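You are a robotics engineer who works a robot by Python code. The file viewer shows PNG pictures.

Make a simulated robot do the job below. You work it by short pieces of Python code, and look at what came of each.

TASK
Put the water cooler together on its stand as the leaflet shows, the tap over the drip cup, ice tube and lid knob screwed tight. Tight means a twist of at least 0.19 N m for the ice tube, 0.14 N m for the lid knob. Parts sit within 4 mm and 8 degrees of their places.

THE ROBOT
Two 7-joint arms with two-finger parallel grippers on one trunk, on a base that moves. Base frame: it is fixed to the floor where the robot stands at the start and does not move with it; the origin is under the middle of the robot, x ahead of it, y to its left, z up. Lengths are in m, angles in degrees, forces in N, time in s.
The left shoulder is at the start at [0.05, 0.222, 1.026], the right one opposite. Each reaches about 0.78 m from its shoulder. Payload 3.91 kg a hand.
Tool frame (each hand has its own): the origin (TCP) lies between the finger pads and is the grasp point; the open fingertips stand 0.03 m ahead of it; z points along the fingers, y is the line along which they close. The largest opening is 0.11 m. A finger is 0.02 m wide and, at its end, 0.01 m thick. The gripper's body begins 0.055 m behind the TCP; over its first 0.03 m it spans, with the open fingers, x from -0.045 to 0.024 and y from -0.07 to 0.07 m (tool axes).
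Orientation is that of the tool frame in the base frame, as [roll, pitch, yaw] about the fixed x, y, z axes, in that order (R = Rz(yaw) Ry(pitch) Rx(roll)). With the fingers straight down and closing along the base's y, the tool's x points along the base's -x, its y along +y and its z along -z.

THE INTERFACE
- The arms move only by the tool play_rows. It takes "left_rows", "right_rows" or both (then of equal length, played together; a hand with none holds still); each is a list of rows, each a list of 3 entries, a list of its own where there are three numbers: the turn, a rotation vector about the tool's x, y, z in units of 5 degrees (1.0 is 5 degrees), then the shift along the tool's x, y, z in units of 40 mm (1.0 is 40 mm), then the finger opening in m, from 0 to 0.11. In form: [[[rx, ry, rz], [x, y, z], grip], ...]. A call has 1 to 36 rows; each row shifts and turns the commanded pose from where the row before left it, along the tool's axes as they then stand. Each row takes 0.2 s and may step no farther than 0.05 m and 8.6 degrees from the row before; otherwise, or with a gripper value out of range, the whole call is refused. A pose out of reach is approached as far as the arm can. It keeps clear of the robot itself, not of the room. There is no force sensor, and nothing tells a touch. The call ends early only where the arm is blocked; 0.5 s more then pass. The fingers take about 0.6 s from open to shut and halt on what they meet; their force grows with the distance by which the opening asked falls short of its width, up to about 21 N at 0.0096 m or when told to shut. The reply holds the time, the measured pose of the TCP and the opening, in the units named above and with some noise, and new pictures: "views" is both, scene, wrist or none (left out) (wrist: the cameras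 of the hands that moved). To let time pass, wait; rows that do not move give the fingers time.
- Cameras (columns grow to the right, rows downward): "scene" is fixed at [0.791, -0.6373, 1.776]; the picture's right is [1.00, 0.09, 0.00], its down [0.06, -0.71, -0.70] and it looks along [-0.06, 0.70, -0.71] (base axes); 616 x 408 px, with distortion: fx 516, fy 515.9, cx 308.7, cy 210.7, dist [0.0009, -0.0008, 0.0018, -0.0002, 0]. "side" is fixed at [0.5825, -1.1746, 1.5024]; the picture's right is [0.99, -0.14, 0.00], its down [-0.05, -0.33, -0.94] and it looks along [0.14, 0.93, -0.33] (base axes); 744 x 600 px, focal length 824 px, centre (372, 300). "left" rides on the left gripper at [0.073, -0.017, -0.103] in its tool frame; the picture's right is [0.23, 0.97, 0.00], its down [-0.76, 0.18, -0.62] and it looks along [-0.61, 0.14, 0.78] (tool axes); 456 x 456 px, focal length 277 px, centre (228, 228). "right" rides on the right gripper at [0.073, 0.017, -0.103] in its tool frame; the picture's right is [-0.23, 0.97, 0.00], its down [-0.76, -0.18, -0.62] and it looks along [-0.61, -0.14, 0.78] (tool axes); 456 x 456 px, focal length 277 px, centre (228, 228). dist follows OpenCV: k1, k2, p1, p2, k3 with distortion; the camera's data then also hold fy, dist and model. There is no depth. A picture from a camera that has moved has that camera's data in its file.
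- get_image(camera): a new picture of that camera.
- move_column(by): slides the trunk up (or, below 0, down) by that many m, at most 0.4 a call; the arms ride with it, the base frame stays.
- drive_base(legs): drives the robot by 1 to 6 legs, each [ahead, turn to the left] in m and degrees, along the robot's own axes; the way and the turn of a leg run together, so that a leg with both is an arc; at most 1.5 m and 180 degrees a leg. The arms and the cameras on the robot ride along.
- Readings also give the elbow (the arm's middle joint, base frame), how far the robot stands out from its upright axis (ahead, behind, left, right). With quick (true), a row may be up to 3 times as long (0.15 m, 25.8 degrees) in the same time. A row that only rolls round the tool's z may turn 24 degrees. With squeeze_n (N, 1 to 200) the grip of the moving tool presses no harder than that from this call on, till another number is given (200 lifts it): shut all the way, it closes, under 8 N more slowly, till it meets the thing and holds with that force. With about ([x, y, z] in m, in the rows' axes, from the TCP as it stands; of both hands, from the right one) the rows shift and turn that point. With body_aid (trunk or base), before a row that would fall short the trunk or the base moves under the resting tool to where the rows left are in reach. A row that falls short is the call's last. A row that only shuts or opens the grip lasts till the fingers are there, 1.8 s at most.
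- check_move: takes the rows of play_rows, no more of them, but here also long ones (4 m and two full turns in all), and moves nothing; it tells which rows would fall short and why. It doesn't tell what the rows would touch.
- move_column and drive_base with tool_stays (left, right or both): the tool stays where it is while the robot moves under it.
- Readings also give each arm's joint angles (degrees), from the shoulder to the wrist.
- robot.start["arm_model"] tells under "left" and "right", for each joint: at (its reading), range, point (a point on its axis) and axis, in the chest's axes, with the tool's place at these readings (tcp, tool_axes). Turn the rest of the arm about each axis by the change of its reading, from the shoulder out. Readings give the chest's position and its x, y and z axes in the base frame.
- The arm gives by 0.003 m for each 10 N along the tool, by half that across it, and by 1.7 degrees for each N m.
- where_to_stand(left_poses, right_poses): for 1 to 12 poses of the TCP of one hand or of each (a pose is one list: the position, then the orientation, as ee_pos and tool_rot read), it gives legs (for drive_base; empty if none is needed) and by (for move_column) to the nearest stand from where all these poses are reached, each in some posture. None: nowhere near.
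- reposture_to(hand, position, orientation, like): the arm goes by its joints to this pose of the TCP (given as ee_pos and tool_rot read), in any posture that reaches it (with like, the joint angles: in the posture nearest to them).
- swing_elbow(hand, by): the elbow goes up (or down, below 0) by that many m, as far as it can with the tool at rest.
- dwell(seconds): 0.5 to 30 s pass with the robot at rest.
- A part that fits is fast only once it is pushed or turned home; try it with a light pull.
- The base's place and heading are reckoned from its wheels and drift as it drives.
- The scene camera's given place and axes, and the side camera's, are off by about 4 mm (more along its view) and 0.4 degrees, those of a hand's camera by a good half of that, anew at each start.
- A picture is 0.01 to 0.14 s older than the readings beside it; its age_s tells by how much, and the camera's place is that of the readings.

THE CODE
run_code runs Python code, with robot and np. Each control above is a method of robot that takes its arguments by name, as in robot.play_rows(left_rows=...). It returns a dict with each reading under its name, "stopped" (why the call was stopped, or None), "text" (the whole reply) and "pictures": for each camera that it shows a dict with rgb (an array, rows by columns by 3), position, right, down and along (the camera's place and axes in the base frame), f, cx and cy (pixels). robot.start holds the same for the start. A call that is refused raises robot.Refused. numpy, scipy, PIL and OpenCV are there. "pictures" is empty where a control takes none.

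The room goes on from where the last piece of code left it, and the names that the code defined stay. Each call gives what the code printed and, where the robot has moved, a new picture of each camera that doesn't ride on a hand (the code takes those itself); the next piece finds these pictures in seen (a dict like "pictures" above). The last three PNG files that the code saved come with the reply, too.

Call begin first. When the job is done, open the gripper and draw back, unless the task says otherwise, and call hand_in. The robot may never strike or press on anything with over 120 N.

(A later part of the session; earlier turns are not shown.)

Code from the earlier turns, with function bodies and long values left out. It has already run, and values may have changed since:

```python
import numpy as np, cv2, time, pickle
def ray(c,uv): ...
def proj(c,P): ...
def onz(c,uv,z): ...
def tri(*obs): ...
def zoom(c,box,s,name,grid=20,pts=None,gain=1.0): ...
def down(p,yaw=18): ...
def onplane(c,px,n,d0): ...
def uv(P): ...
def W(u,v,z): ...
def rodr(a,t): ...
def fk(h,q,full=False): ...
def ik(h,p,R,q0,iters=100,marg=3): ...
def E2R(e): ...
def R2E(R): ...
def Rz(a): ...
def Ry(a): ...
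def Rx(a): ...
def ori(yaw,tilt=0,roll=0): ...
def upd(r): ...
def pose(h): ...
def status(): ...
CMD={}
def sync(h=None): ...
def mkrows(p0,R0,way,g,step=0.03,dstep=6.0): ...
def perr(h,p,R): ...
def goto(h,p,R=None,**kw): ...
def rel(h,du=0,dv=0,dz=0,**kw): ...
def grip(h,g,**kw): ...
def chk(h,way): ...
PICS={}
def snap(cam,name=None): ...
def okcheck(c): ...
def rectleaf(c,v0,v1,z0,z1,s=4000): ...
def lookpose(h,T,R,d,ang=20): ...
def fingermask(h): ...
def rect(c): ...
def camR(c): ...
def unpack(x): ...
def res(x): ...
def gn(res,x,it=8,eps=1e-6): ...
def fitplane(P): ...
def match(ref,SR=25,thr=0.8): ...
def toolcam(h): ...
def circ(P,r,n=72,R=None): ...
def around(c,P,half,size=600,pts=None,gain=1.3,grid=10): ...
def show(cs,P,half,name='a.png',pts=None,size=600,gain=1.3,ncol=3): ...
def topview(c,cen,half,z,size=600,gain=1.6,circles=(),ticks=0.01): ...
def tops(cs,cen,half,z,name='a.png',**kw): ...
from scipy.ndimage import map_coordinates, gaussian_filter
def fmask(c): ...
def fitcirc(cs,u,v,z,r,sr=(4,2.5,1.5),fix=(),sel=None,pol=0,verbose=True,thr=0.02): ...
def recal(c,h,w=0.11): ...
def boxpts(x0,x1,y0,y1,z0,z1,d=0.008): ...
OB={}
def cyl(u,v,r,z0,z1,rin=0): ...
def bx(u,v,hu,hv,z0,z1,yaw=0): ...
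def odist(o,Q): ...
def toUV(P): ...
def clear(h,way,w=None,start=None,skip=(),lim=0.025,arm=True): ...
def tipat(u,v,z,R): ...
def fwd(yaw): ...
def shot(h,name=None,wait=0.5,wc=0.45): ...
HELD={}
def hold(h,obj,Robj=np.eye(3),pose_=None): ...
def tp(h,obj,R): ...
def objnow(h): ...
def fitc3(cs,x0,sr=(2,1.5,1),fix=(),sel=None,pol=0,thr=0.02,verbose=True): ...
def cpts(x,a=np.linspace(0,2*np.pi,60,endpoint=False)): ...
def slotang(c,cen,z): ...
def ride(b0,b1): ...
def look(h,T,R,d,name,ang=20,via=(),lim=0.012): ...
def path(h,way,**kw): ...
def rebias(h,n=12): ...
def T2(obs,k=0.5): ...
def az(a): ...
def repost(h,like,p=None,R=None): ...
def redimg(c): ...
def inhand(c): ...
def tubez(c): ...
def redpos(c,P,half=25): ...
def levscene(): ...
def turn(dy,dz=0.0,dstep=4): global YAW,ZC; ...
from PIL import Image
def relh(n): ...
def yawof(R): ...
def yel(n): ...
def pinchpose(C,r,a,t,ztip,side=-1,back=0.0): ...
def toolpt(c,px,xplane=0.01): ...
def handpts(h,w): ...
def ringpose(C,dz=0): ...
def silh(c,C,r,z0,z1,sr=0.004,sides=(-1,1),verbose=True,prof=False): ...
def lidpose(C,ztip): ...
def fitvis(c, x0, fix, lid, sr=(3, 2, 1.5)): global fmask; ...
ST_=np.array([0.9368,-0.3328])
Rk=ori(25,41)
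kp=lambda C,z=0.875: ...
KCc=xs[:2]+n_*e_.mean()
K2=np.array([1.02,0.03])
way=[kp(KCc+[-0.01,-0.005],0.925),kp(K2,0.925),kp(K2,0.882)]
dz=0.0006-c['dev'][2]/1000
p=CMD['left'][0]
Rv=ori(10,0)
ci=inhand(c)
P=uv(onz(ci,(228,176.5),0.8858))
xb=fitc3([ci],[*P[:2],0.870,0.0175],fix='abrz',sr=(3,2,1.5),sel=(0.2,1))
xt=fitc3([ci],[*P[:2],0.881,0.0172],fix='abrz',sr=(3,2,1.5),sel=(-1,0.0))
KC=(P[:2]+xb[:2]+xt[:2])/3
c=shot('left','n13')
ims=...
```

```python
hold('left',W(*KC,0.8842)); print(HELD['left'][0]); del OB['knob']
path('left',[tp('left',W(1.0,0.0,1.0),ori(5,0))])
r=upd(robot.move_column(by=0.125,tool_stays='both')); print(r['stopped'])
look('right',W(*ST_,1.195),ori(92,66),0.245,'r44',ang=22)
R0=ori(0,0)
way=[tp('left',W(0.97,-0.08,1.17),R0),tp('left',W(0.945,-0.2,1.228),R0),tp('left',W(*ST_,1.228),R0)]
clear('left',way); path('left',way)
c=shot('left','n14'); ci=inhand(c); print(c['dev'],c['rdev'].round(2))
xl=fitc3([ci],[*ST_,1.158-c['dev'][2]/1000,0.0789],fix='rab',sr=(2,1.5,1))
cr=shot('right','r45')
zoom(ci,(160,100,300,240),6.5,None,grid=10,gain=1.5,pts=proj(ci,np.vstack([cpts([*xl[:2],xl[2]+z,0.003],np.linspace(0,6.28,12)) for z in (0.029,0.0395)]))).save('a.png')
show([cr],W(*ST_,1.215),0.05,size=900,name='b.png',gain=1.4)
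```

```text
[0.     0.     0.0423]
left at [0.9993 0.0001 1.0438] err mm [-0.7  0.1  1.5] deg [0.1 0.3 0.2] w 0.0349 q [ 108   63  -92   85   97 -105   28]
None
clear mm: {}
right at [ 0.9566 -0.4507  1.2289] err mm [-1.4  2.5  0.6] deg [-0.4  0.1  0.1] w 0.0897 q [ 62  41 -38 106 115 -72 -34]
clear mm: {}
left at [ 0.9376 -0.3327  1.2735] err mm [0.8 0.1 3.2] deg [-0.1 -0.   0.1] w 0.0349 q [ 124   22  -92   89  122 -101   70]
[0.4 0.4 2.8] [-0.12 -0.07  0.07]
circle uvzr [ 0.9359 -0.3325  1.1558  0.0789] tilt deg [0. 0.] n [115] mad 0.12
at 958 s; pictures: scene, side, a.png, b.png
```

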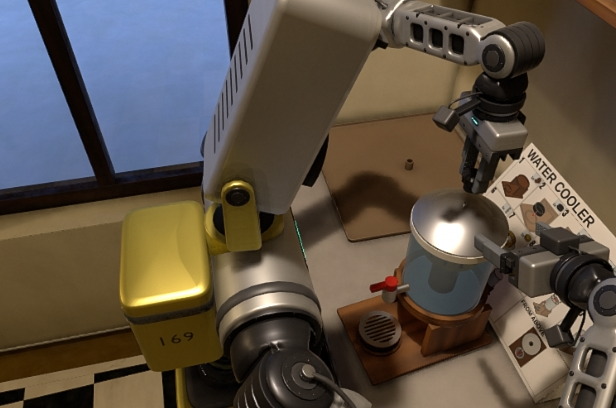

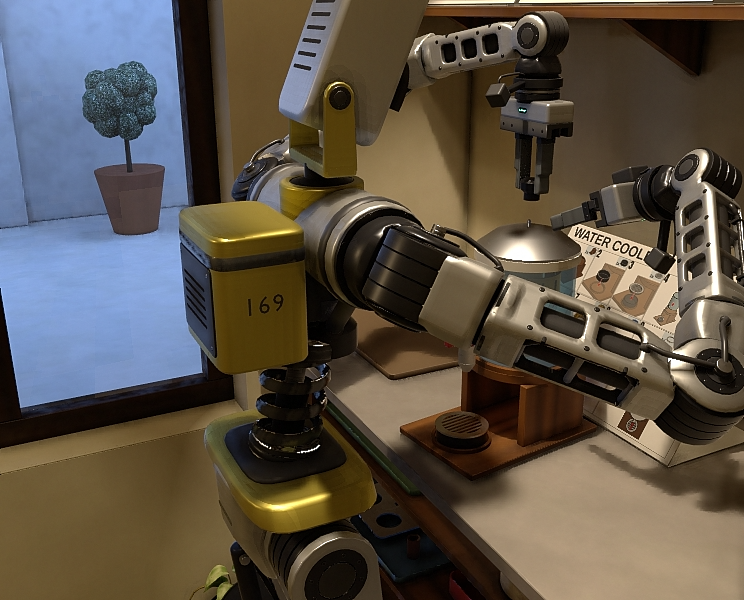

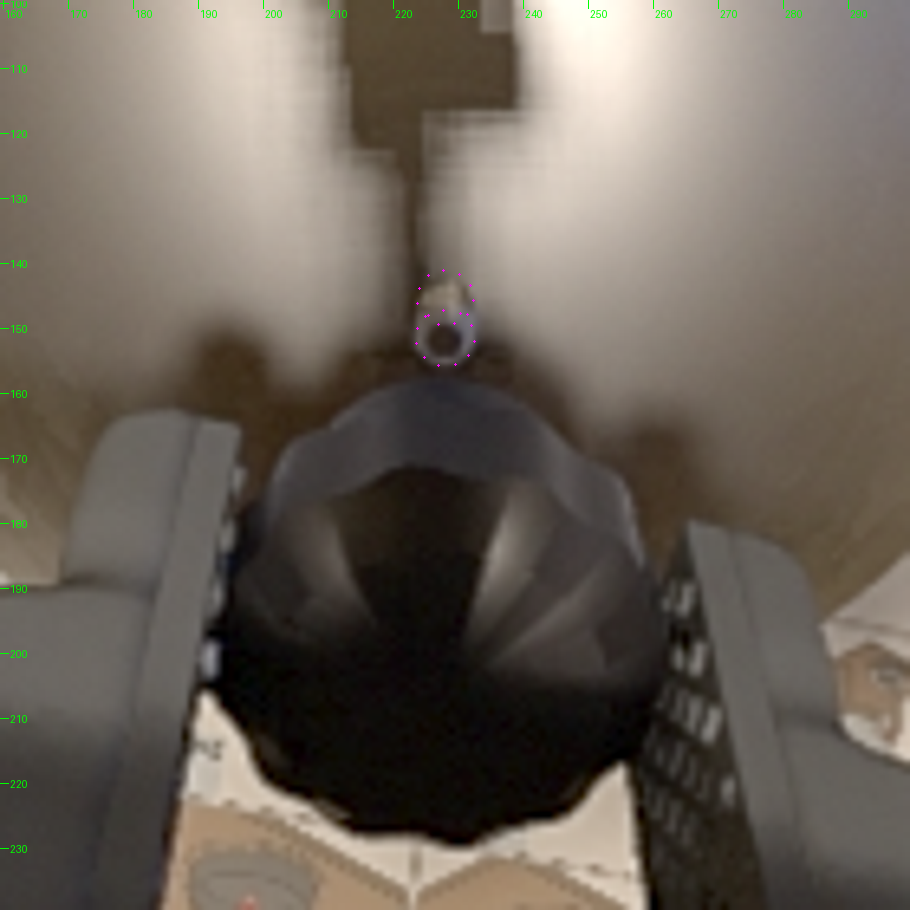

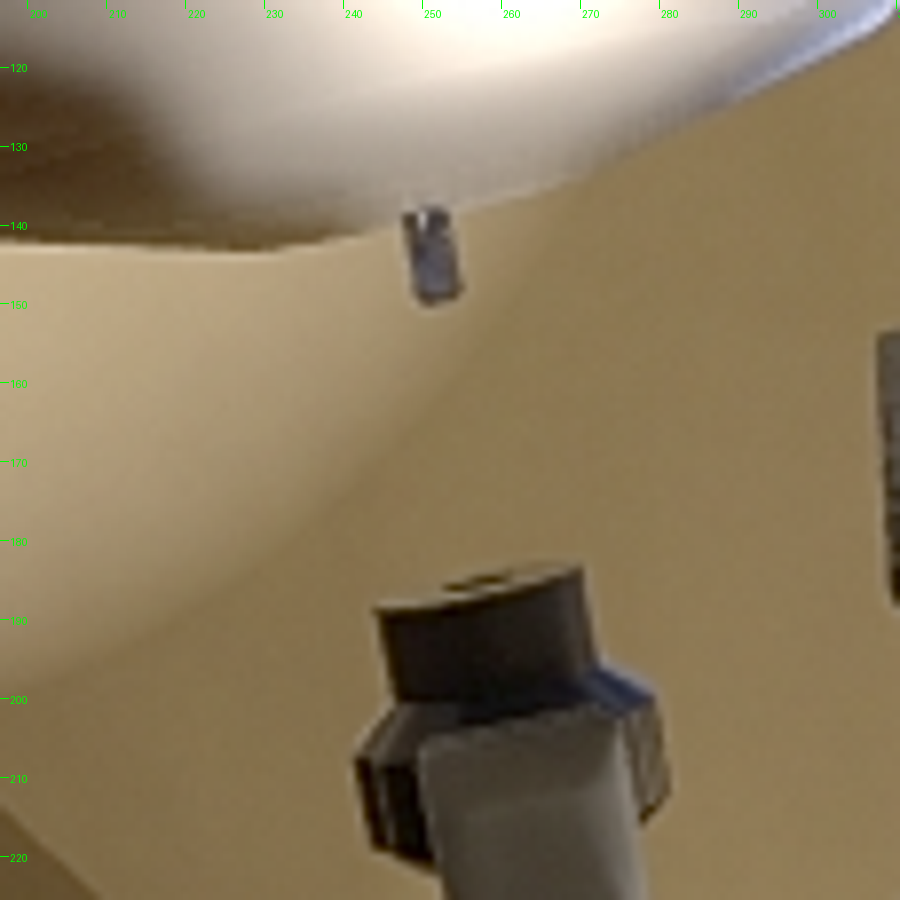

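```python
C_=np.array([0.9359,-0.3325])
path('left',[tp('left',W(*C_,1.1995),R0)],step=0.008,verbose=False)
c=shot('left','n15'); ci=inhand(c); print(c['dev'],c['rdev'].round(2))
xl=fitc3([ci],[*C_,1.158-c['dev'][2]/1000,0.0789],fix='rab',sr=(2,1.5,1))
cr=shot('right','r46')
silh(cr,ST_,0.003,1.19,1.196,sr=0.0025); silh(cr,ST_,0.0115,1.203,1.212,sr=0.003)
show([cr],W(*ST_,1.205),0.035,size=900,name='b.png',gain=1.4)
zoom(ci,(70,0,400,270),3,None,grid=20,gain=1.2,pts=proj(ci,cpts(xl))).save('a.png')
```

```text
[2.  0.8 1.9] [-0.09 -0.07  0.14]
circle uvzr [ 0.9355 -0.3327  1.1567  0.0789] tilt deg [0. 0.] n [110] mad 0.12
across [-1.   -0.03] edges mm [2.1 1. ] mean 1.55
across [-1.   -0.03] edges mm [0.1 0.2] mean 0.15
at 960 s; pictures: scene, side, b.png, a.png
```

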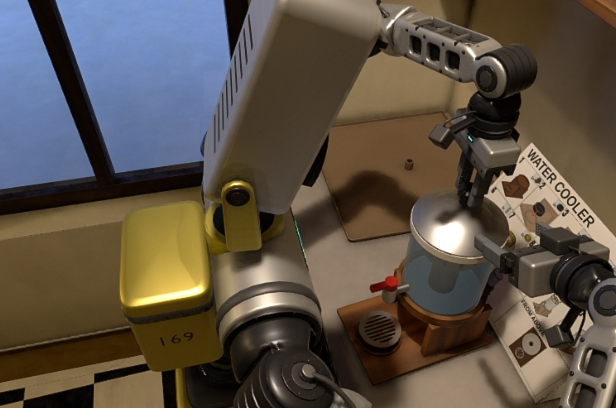

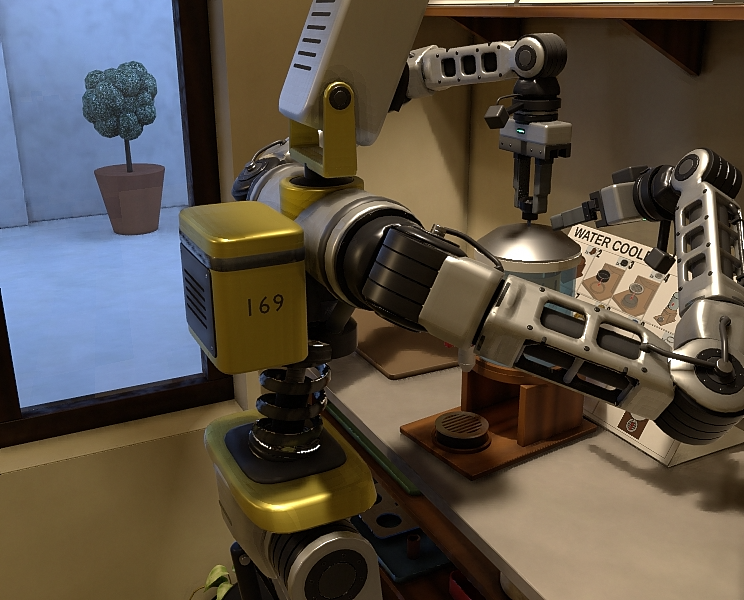

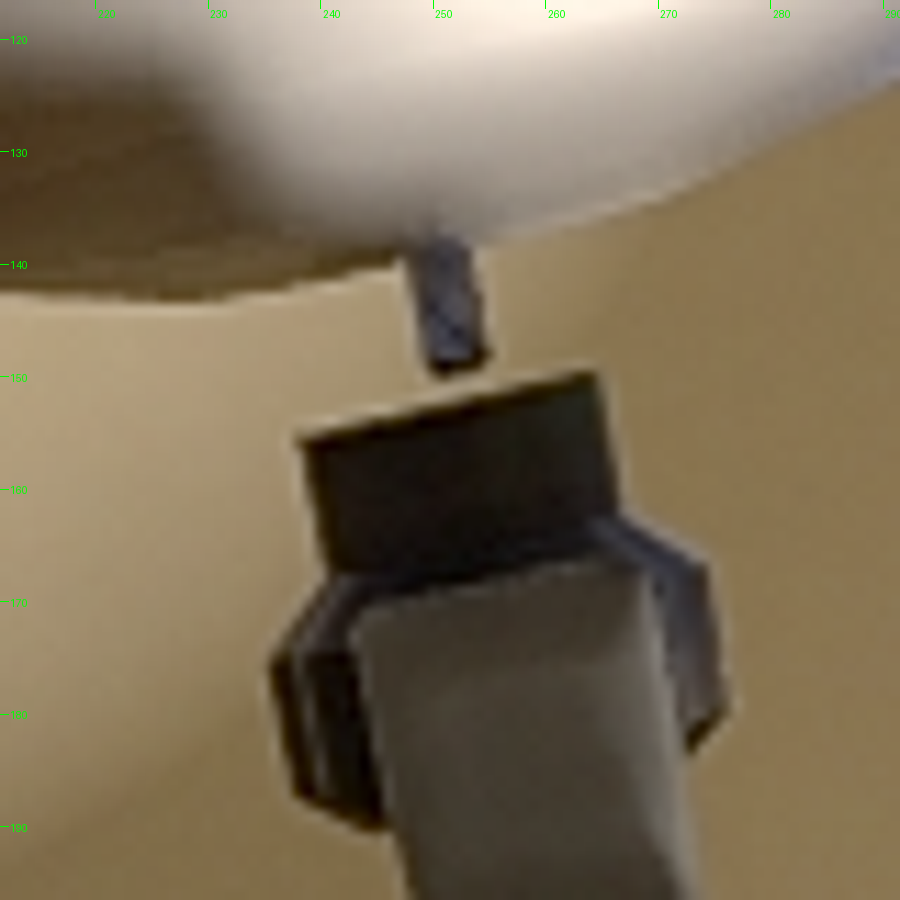

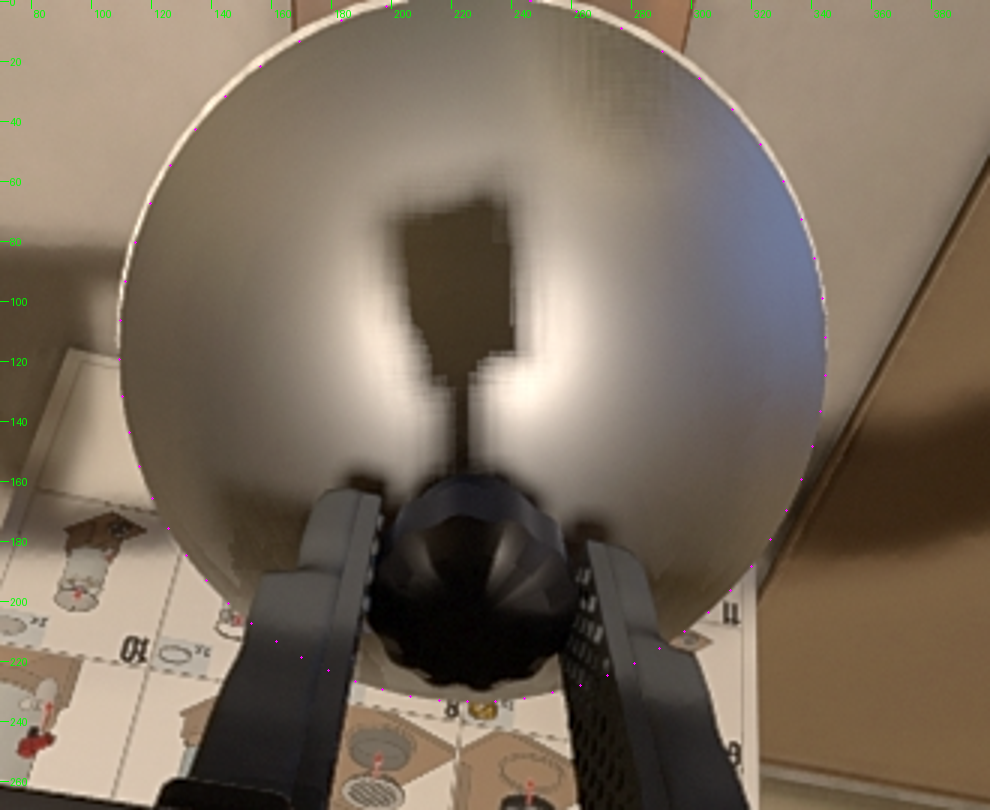

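```python
def knobz(cr):
    """height of the knob's lower edge over the lid's apex, by the stem's left and right parts"""
    g=gaussian_filter(np.log(cr['rgb'].astype(float).mean(2)+15),0.5); cu=uv(cr['position']); d=KS-cu[:2]; d/=np.linalg.norm(d); n=np.array([-d[1],d[0]])
    zs=np.arange(1.183,1.206,0.0001); pr=0
    for t in (-0.009,-0.008,-0.007,-0.006,0.006,0.007,0.008,0.009):
        q=KS+t*n-d*np.sqrt(0.0115**2-t*t); px=proj(cr,np.array([W(*q,z_) for z_ in zs])); pr=pr+map_coordinates(g,[px[:,1],px[:,0]],order=3)/8
    return round(zs[np.gradient(gaussian_filter(pr,3)).argmin()],4)
KS=ST_+np.array([-0.0015,0])
print(knobz(cr))
C_=np.array([0.9348,-0.3327])
outr=[]
for z in (1.1985,1.1955,1.193,1.191,1.189,1.1875):
    path('left',[tp('left',W(*C_,z),R0)],step=0.003,verbose=False)
    c=shot('left','n16'); ci=inhand(c)
    xl=fitc3([ci],[*C_,xl[2],0.0789],fix='rab',sr=(2,1.5,1),verbose=False)
    cr=shot('right','r47'); outr.append(cr)
    print(z,c['dev'],c['rdev'].round(2),'lid',xl[:3].round(4),'knobz',knobz(cr)); silh(cr,ST_,0.0115,z+0.003,z+0.011,sr=0.003)
    if xl[2]<1.155: break
show(outr,W(*ST_,1.2),0.03,size=600,name='b.png',gain=1.4)
```

```text
1.2006
1.1985 [2.2 0.6 1.7] [ 0.   -0.07  0.07] lid [ 0.9344 -0.3329  1.1568] knobz 1.1996
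across [-1.   -0.03] edges mm [0.2 0.2] mean 0.2
1.1955 [2.1 1.  2.9] [-0.08  0.    0.04] lid [ 0.9345 -0.3328  1.1553] knobz 1.1981
across [-1.   -0.03] edges mm [0.2 0.2] mean 0.2
1.193 [1.8 0.4 1.8] [-0.12 -0.05  0.08] lid [ 0.9352 -0.3325  1.1556] knobz 1.1953
across [-1.   -0.03] edges mm [0.9 0.9] mean 0.9
1.191 [2.3 0.  1.9] [-0.04 -0.13  0.06] lid [ 0.9356 -0.3326  1.1565] knobz 1.1926
across [-1.   -0.03] edges mm [1.  0.9] mean 0.95
1.189 [2.2 0.  3.8] [ 0.03 -0.2   0.06] lid [ 0.9357 -0.3325  1.1545] knobz 1.1924
across [-1.   -0.03] edges mm [0.9 1. ] mean 0.95
at 967 s; pictures: scene, side, b.png
```

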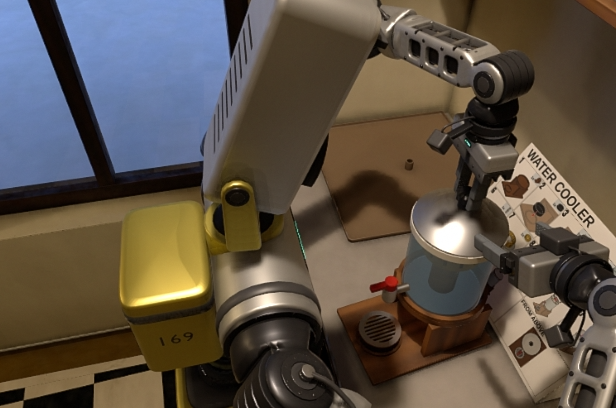

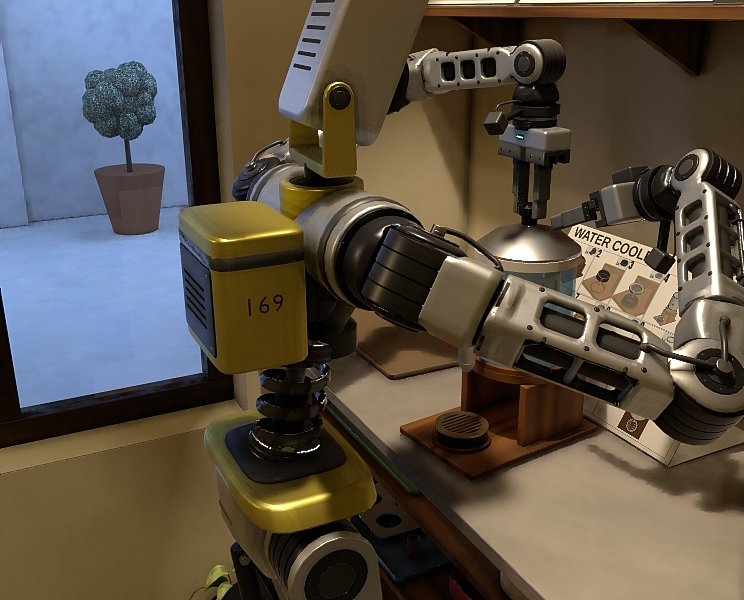

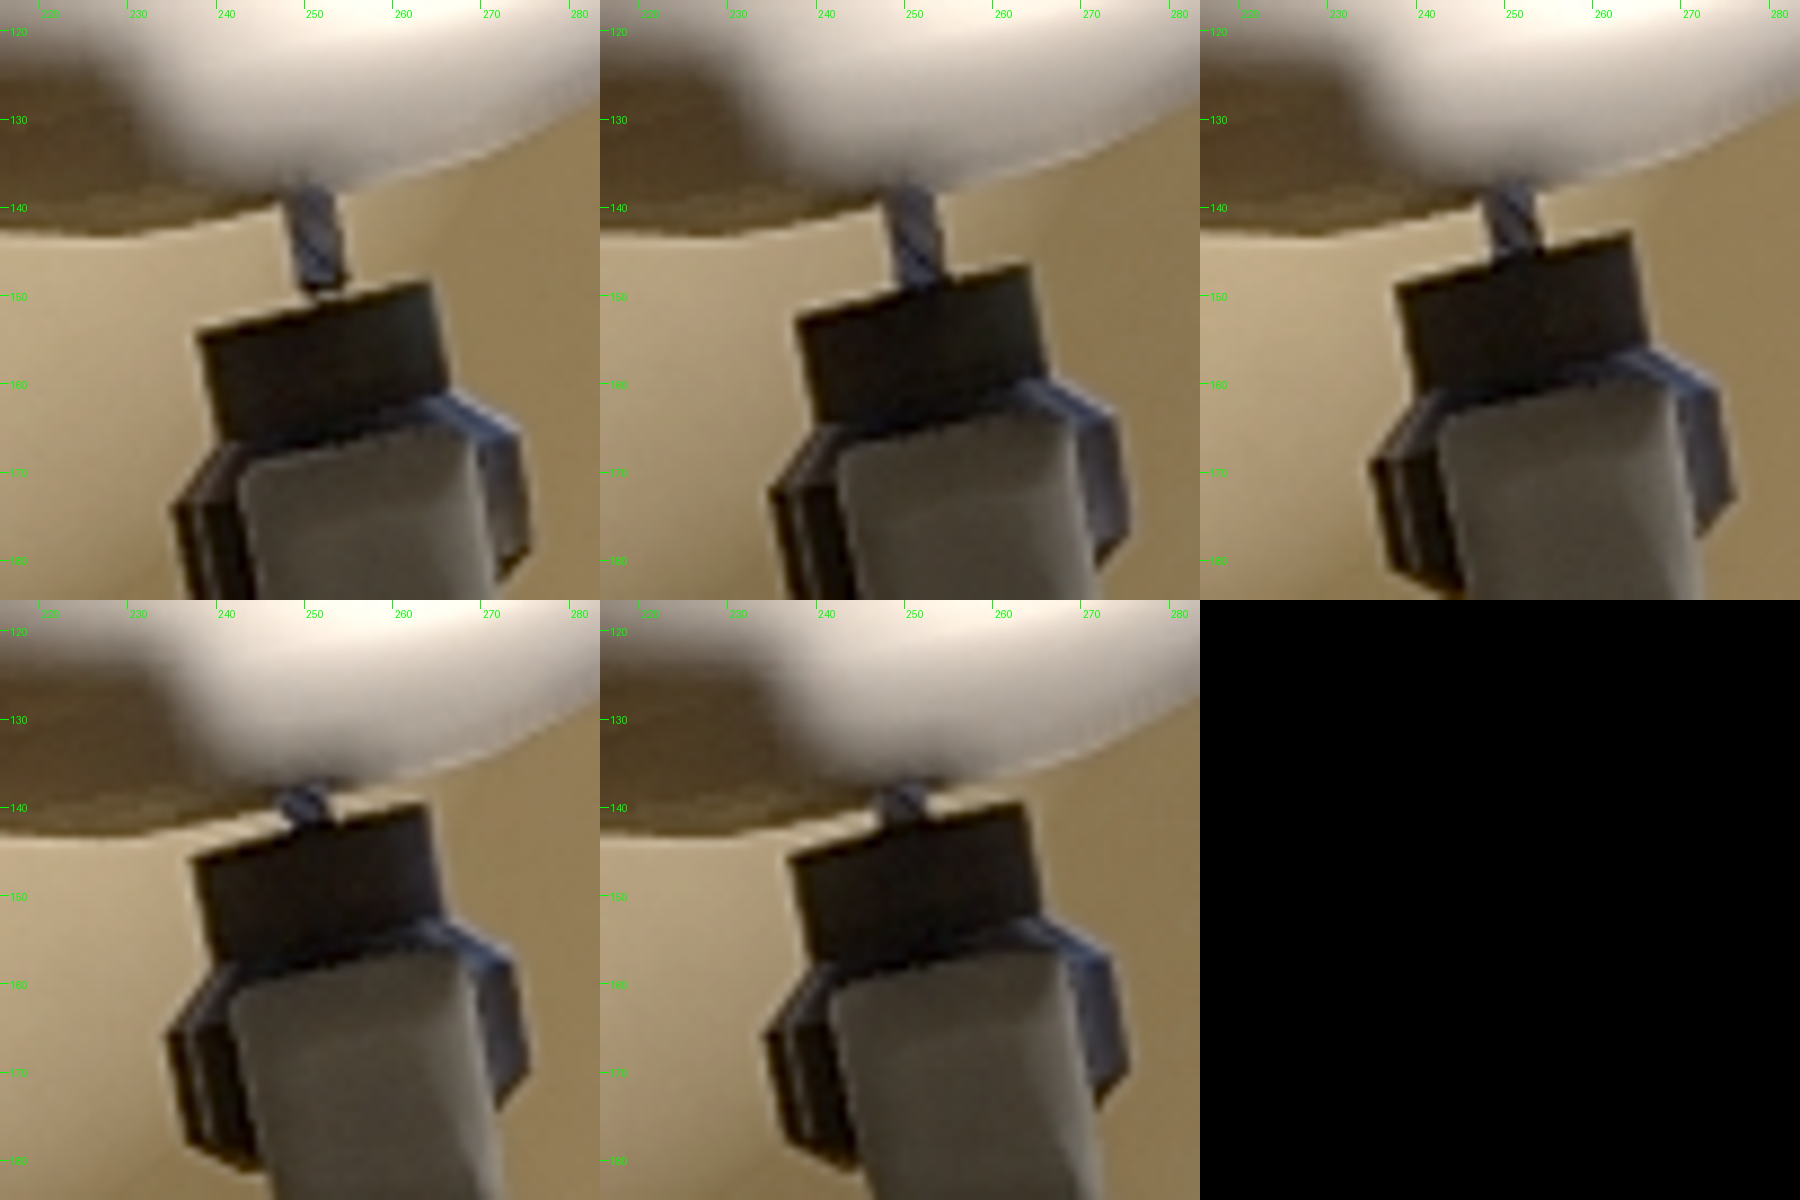

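```python
c43=PICS['r43']; cu=uv(c43['position']); d=KS-cu[:2]; d/=np.linalg.norm(d); n=np.array([-d[1],d[0]])
g=gaussian_filter(np.log(c43['rgb'].astype(float)+15),(0.5,0.5,0)); zs=np.arange(1.156,1.196,0.0002); PROF=[]
for r_ in (0.07,0.065,0.06,0.055,0.05,0.045,0.04,0.03,0.02,0.01):
    o=[]
    for s in (-1,1):
        px=proj(c43,np.array([W(*(KS+s*r_*n),z_) for z_ in zs])); pr=np.array([map_coordinates(g[...,k],[px[:,1],px[:,0]],order=3) for k in range(3)])
        gs=np.linalg.norm(np.gradient(pr,axis=1),axis=0); gs[zs<1.160]=0; o.append(zs[gs.argmax()])
    print(r_,np.round(o,4)); PROF.append((r_,np.mean(o)))
PROF=np.array(PROF)[::-1]
zl=lambda r: np.interp(r,PROF[:,0],PROF[:,1])
Rp=ori(90,66); wp=0.07; vo=0.046
zc=zl(np.hypot(wp/2,vo)); print(zc)
presspose=lambda dz: (W(ST_[0]-0.0005,ST_[1]-vo,zc+dz)-Rp@np.array([0.01,0,0.03]),Rp)
print(uv(Rp[:,0]),uv(presspose(0)[0]))
way=[presspose(0.012)]; clear('right',way,wp,skip=('lid','lid2','lid3')); print(chk('right',way)['text'])
```

```text
0.07 [1.166 1.168]
0.065 [1.1694 1.1604]
0.06 [1.1734 1.1606]
0.055 [1.1776 1.1608]
0.05 [1.181  1.1608]
0.045 [1.1826 1.1608]
0.04 [1.1842 1.161 ]
0.03 [1.1864 1.1612]
0.02 [1.1614 1.1614]
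0.01 [1.1612 1.161 ]
1.1679673910107502
[-0.     -0.4067 -0.9135] [ 0.9363 -0.4021  1.1893]
clear mm: {'ring-fing': 25}
2 every row is in reach
every row is in reach
at 967 s; pictures: scene, side
```

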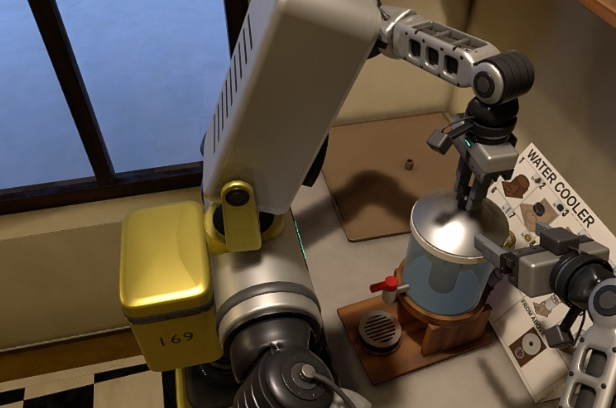

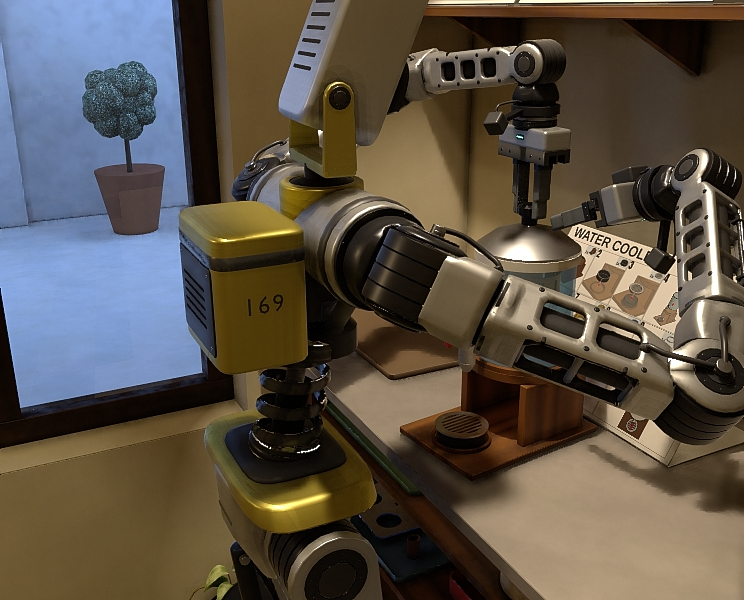

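```python
PROF=np.array([(0,1.1885),(0.03,1.1855),(0.04,1.1833),(0.045,1.1817),(0.05,1.180),(0.055,1.1767),(0.06,1.1725),(0.07,1.165),(0.079,1.158)])
wp=0.076; vo=0.027; zc=zl(np.hypot(wp/2,vo)); print(zc)
rebias('right',4)
grip('right',wp)
pp=presspose(0.012)
path('right',[(pp[0]+W(0,-0.025,0.004),Rp),pp],step=0.012)
path('right',[presspose(0.005)],step=0.004,verbose=False)
cr=shot('right','r48'); print(cr['dev'],cr['rdev'].round(2)); cri=inhand(cr)
silh(cri,ST_,0.0115,1.194,1.202,sr=0.004); silh(cri,ST_,0.0803,1.143,1.152,sr=0.004)
c=shot('left','n17')
zoom(cr,(100,30,400,290),3.6,None,grid=20,gain=1.3).save('a.png')
zoom(c,(0,0,456,290),2.4,None,grid=20,gain=1.3).save('b.png')
```

```text
1.181150747651703
rebias right 4 [-1.26  1.28  1.4  -0.2   0.06  0.06] sd [0.09 0.04 0.03 0.   0.   0.  ]
right width 0.0764
right at [ 0.9368 -0.3823  1.2126] err mm [ 0.5  0.8 -1.9] deg [-0.1  0.   0.1] w 0.0764 q [ 63  35 -46 112 104 -62 -24]
[ 1.4 -0.  -1.4] [0.02 0.   0.04]
across [-0.99  0.11] edges mm [2.3 2.4] mean 2.35
across [-0.99  0.11] edges mm [-2.9  1.8] mean -0.55
at 972 s; pictures: scene, side, a.png, b.png
```

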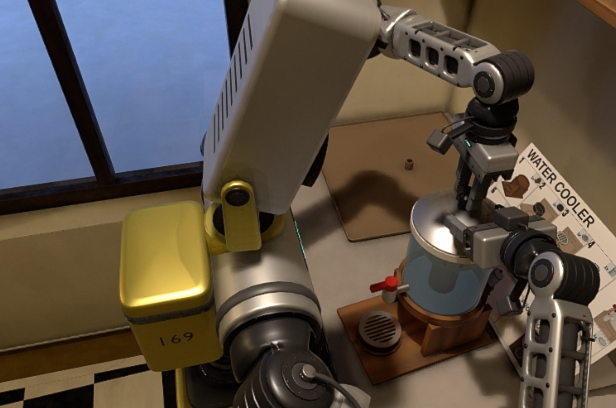

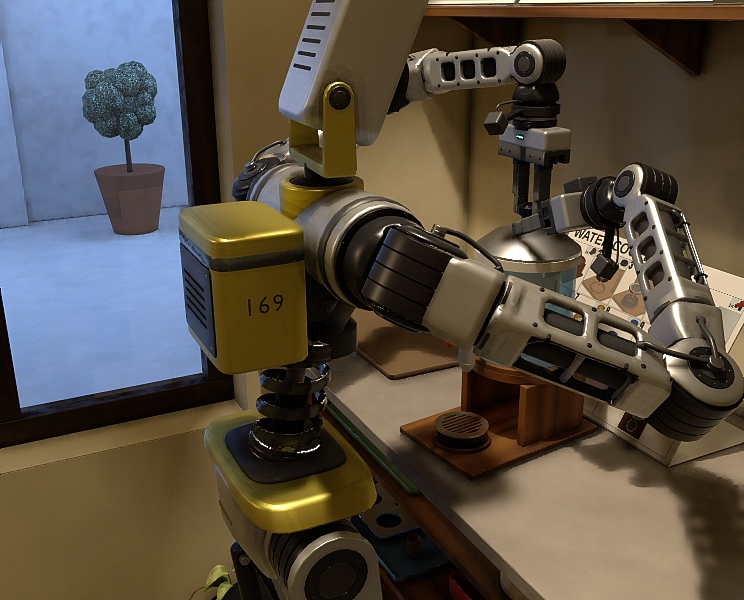

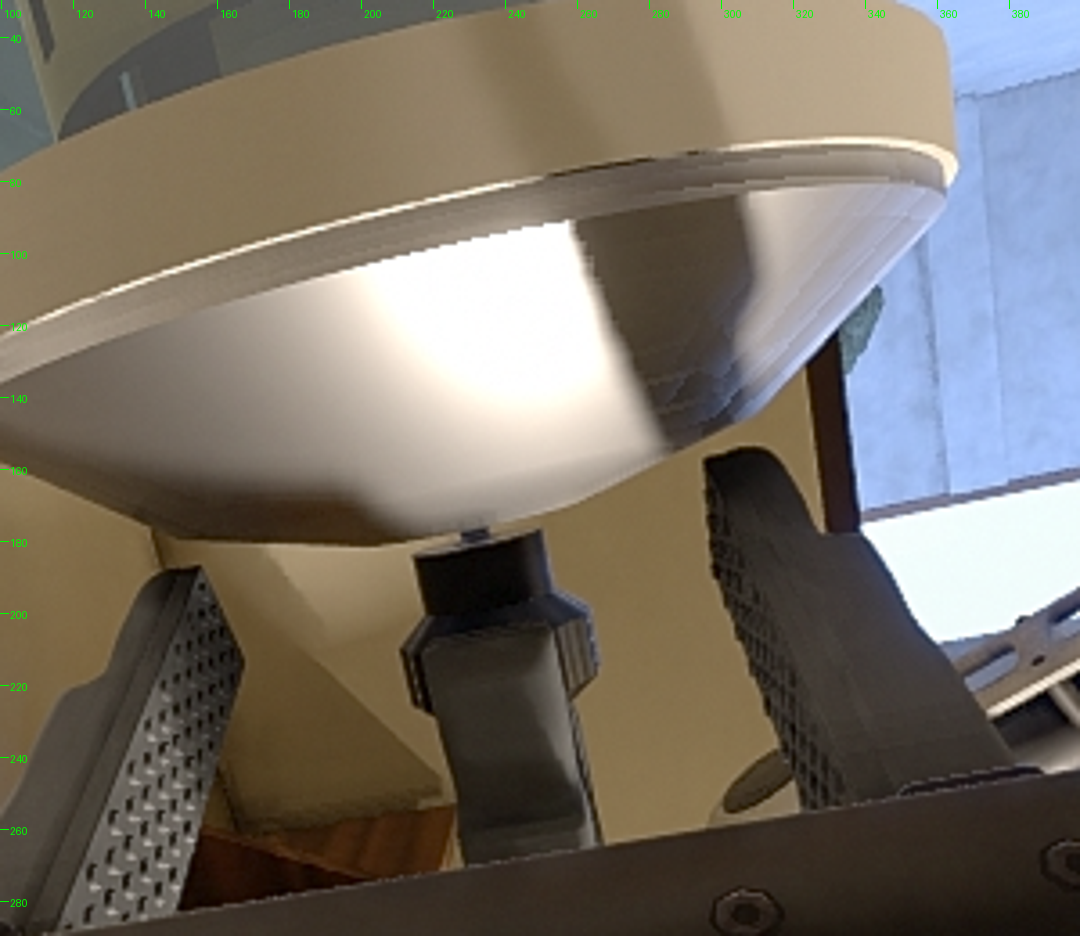

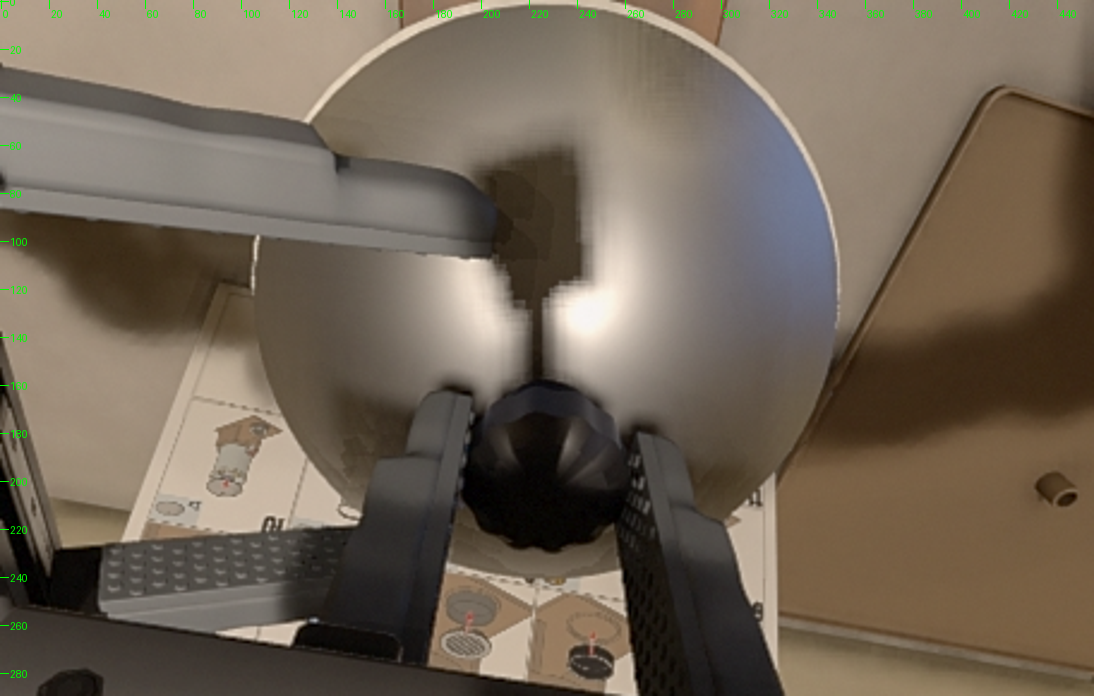

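```python
presspose=lambda dz: (W(0.9341,ST_[1]-vo,zc+dz)-Rp@np.array([0.01,0,0.03]),Rp)
for dz in (0.003,0.0015,0.0005,-0.0005,-0.0015):
    path('right',[presspose(dz)],step=0.003,verbose=False)
    cr=shot('right','r49'); cri=inhand(cr)
    xl_=fitc3([cri],[0.9341,ST_[1],1.159,0.0789],fix='uvrab',sr=(6,2,1.5),sel=(0.5,1),pol=0,verbose=False)
    print(dz,cr['dev'],cr['rdev'].round(2),'knobz',knobz(cri),'lid edge',xl_[2].round(4))
zoom(cr,(100,30,400,290),3.6,None,grid=20,gain=1.3).save('a.png')
```

```text
0.003 [ 2.   0.5 -1.9] [0.03 0.01 0.04] knobz 1.1939 lid edge 1.1566
0.0015 [ 1.8  0.9 -0.7] [ 0.25 -0.11 -0.07] knobz 1.1933 lid edge 1.1604
0.0005 [ 1.8 -0.2 -0.5] [ 0.28 -0.04  0.07] knobz 1.1923 lid edge 1.1598
-0.0005 [ 2.4 -0.   0.1] [ 0.51  0.05 -0.04] knobz 1.1913 lid edge 1.1588
-0.0015 [ 2.4 -0.   1.1] [ 0.52  0.05 -0.04] knobz 1.1903 lid edge 1.1579
at 977 s; pictures: scene, side, a.png
```

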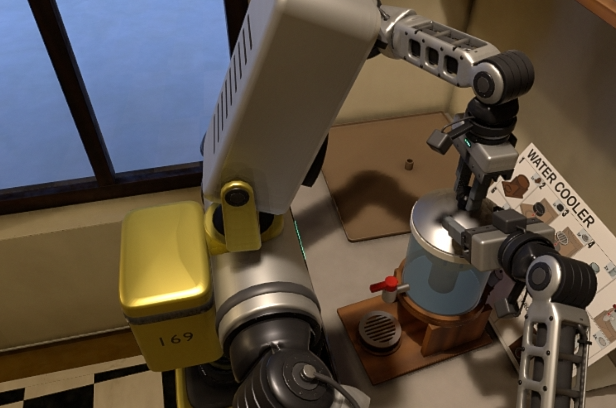

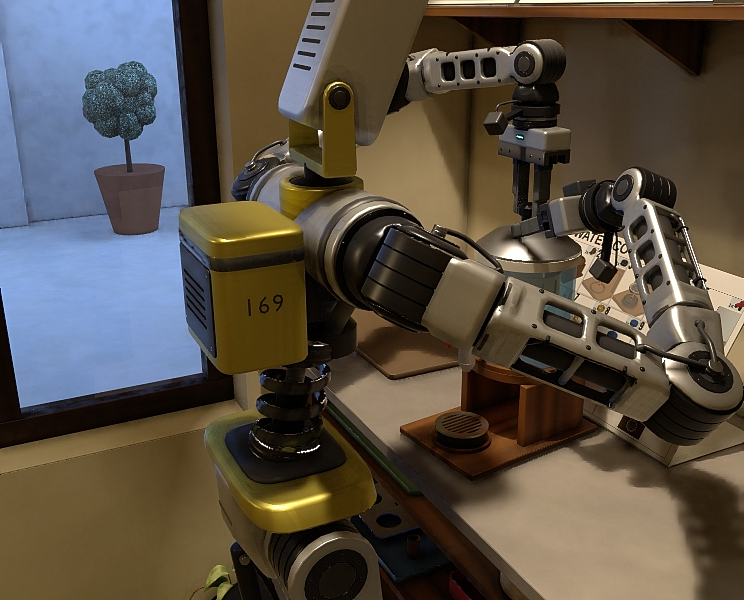

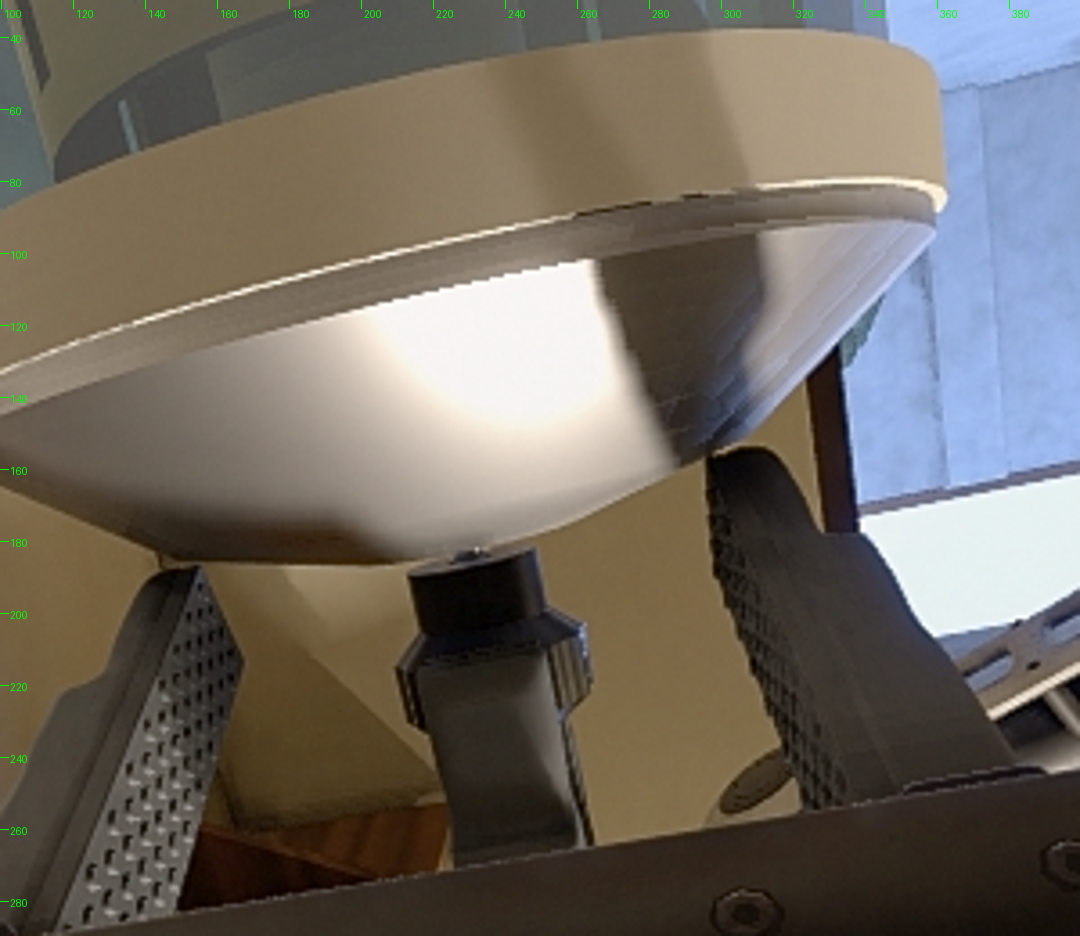

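```python
YAW=0; ZC=1.1893; C_=np.array([0.9352,-0.3326])
CR0=cr
def kstep(dy,dz):
    turn(dy,dz)
    c=shot('left','k_'); cr=dict(CR0); cr['rgb']=snap('right')['rgb']
    print(round(YAW,1),c['dev'],c['rdev'].round(2),c['w'],'knobz',knobz(cr),'lever',levscene(),'R',uv(pose('right')[0]).round(4)); return c,cr
print(knobz(CR0))
outr=[CR0]
for i in range(15):
    c,cr=kstep(-15,-0.00006)
    if i%5==4: outr.append(cr)
    if c['rdev'][2]>0.45: outr.append(cr); break
Image.fromarray(np.hstack([np.array(zoom(o,(200,165,270,235),6.5,None,grid=10,gain=1.4)) for o in outr])).save('a.png')
```

```text
1.1912
-15 [ 1.6 -0.4  3.5] [ 0.07 -0.1   0.17] 0.0349 knobz 1.1912 lever [385.25 285.3 ] R [ 0.9362 -0.3841  1.2032]
-30 [1.5 0.2 3.3] [-0.01  0.04  0.08] 0.0349 knobz 1.1912 lever [385.26 285.32] R [ 0.9361 -0.3841  1.2032]
-45 [1.1 0.5 3.8] [ 0.1  -0.05  0.1 ] 0.0349 knobz 1.1912 lever [385.26 285.38] R [ 0.9363 -0.3841  1.2031]
-60 [1.3 0.7 3.5] [ 0.02 -0.07  0.28] 0.0349 knobz 1.1911 lever [385.15 285.26] R [ 0.936  -0.3841  1.2032]
-75 [1.3 1.1 3. ] [ 0.09 -0.12  0.07] 0.0349 knobz 1.1911 lever [385.15 285.3 ] R [ 0.9363 -0.3841  1.2031]
-90 [1.6 0.8 3.2] [-0.01 -0.14  0.36] 0.0349 knobz 1.191 lever [385.34 285.39] R [ 0.9362 -0.384   1.2032]
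-105 [0.8 1.2 3.8] [ 0.04 -0.07 -0.01] 0.0349 knobz 1.191 lever [385.29 285.25] R [ 0.9363 -0.3841  1.2031]
-120 [0.5 1.4 3.3] [-0.02 -0.1   0.05] 0.0349 knobz 1.1909 lever [385.15 285.16] R [ 0.9363 -0.3841  1.2031]
-135 [0.8 0.4 4.2] [ 0.07 -0.16  0.41] 0.0349 knobz 1.1909 lever [385.23 285.17] R [ 0.9363 -0.3841  1.2031]
-150 [0.8 1.1 3.6] [ 0.01 -0.1   0.38] 0.0349 knobz 1.1909 lever [385.21 285.31] R [ 0.9362 -0.3842  1.2031]
-165 [1.3 1.  4. ] [-0.05 -0.16  0.2 ] 0.0349 knobz 1.1908 lever [385.19 285.3 ] R [ 0.9362 -0.3844  1.2031]
-180 [1.1 0.9 3.9] [ 0.11 -0.06 -0.04] 0.0349 knobz 1.1908 lever [385.28 285.29] R [ 0.9363 -0.3843  1.2031]
-195 [0.8 1.  4.4] [-0.06 -0.21  0.39] 0.0349 knobz 1.1908 lever [385.25 285.41] R [ 0.9361 -0.3842  1.2031]
-210 [0.6 0.6 4.2] [-0.01 -0.17 -0.  ] 0.0349 knobz 1.1907 lever [385.2  285.36] R [ 0.9361 -0.3842  1.2031]
-225 [1.5 0.4 4.2] [-0.12 -0.26  0.37] 0.0349 knobz 1.1907 lever [385.08 285.34] R [ 0.9362 -0.3842  1.2031]
at 1001 s; pictures: scene, side, a.png
```

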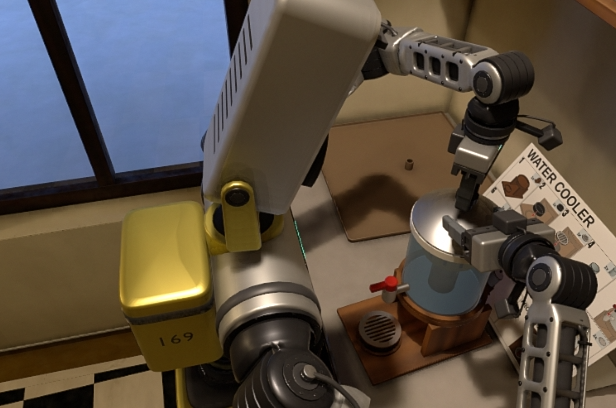

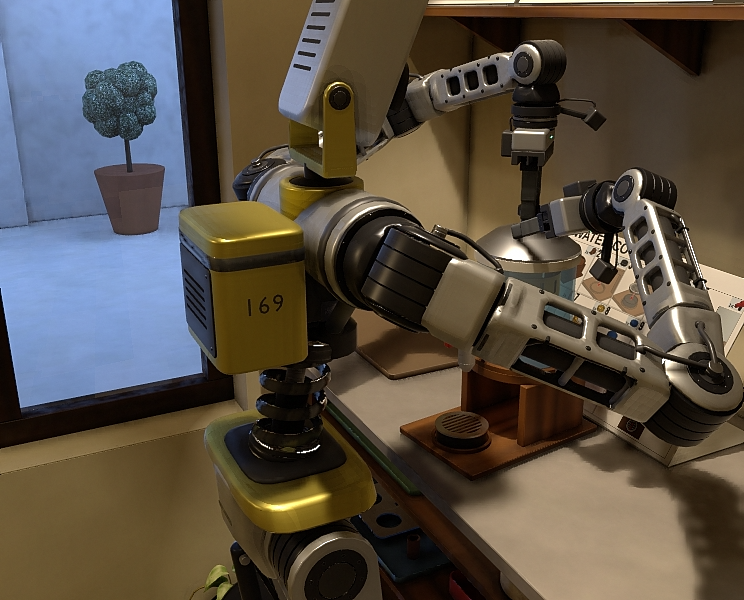

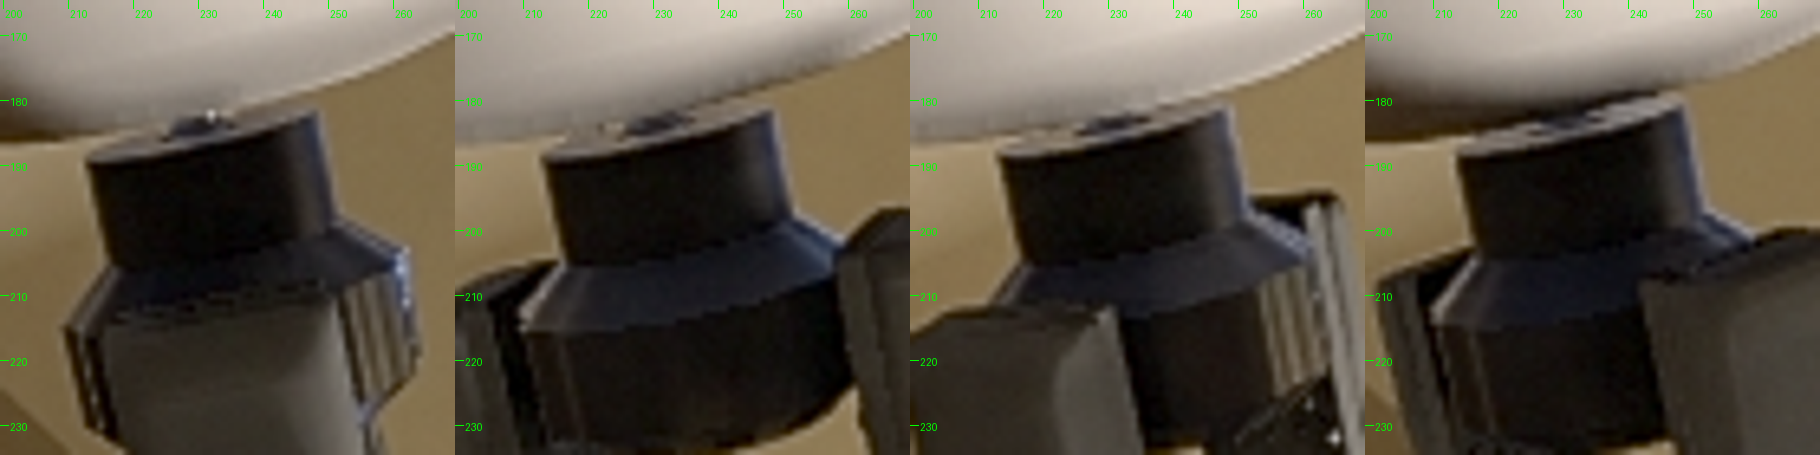

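```python
def regrip(back=300,sq=18):
    global ZC,C_
    turn(0.5,0.0015)
    grip('left',0.047)
    turn(back+3.5,0,dstep=8)
    L=[]
    for i in range(2):
        turn(-2,0); c=shot('left','k_'); L.append(c['rdev'][2]); print('free',YAW,c['dev'],c['rdev'].round(2))
    ci=inhand(c)
    xl=fitc3([ci],[*C_,1.1565,0.0789],fix='rab',sr=(3,2,1.5))
    grip('left',0.0,squeeze_n=sq)
    turn(-1,-0.0012)
    return ci
ci=regrip()
outr=[]
for i in range(20):
    c,cr=kstep(-15,-0.00004)
    if i%5==4: outr.append(cr)
    if c['rdev'][2]>0.55: outr.append(cr); break
Image.fromarray(np.hstack([np.array(zoom(o,(200,165,270,235),6.5,None,grid=10,gain=1.4)) for o in outr])).save('a.png')
```

```text
left width 0.0466
free 77.0 [1.5 1.4 4.2] [ 0.14 -0.2   0.51]
free 75.0 [0.9 0.7 3.1] [ 0.11 -0.23  0.5 ]
circle uvzr [ 0.9351 -0.3325  1.1555  0.0789] tilt deg [0. 0.] n [105] mad 0.15
left width 0.0345
59.0 [1.  1.1 4.3] [0.03 0.08 0.42] 0.0345 knobz 1.1906 lever [385.36 285.38] R [ 0.9359 -0.384   1.2031]
44.0 [ 1.2 -0.3  5.3] [ 0.15 -0.02  0.75] 0.0345 knobz 1.1906 lever [385.31 285.27] R [ 0.9358 -0.3841  1.2031]
at 1023 s; pictures: scene, side, a.png
```

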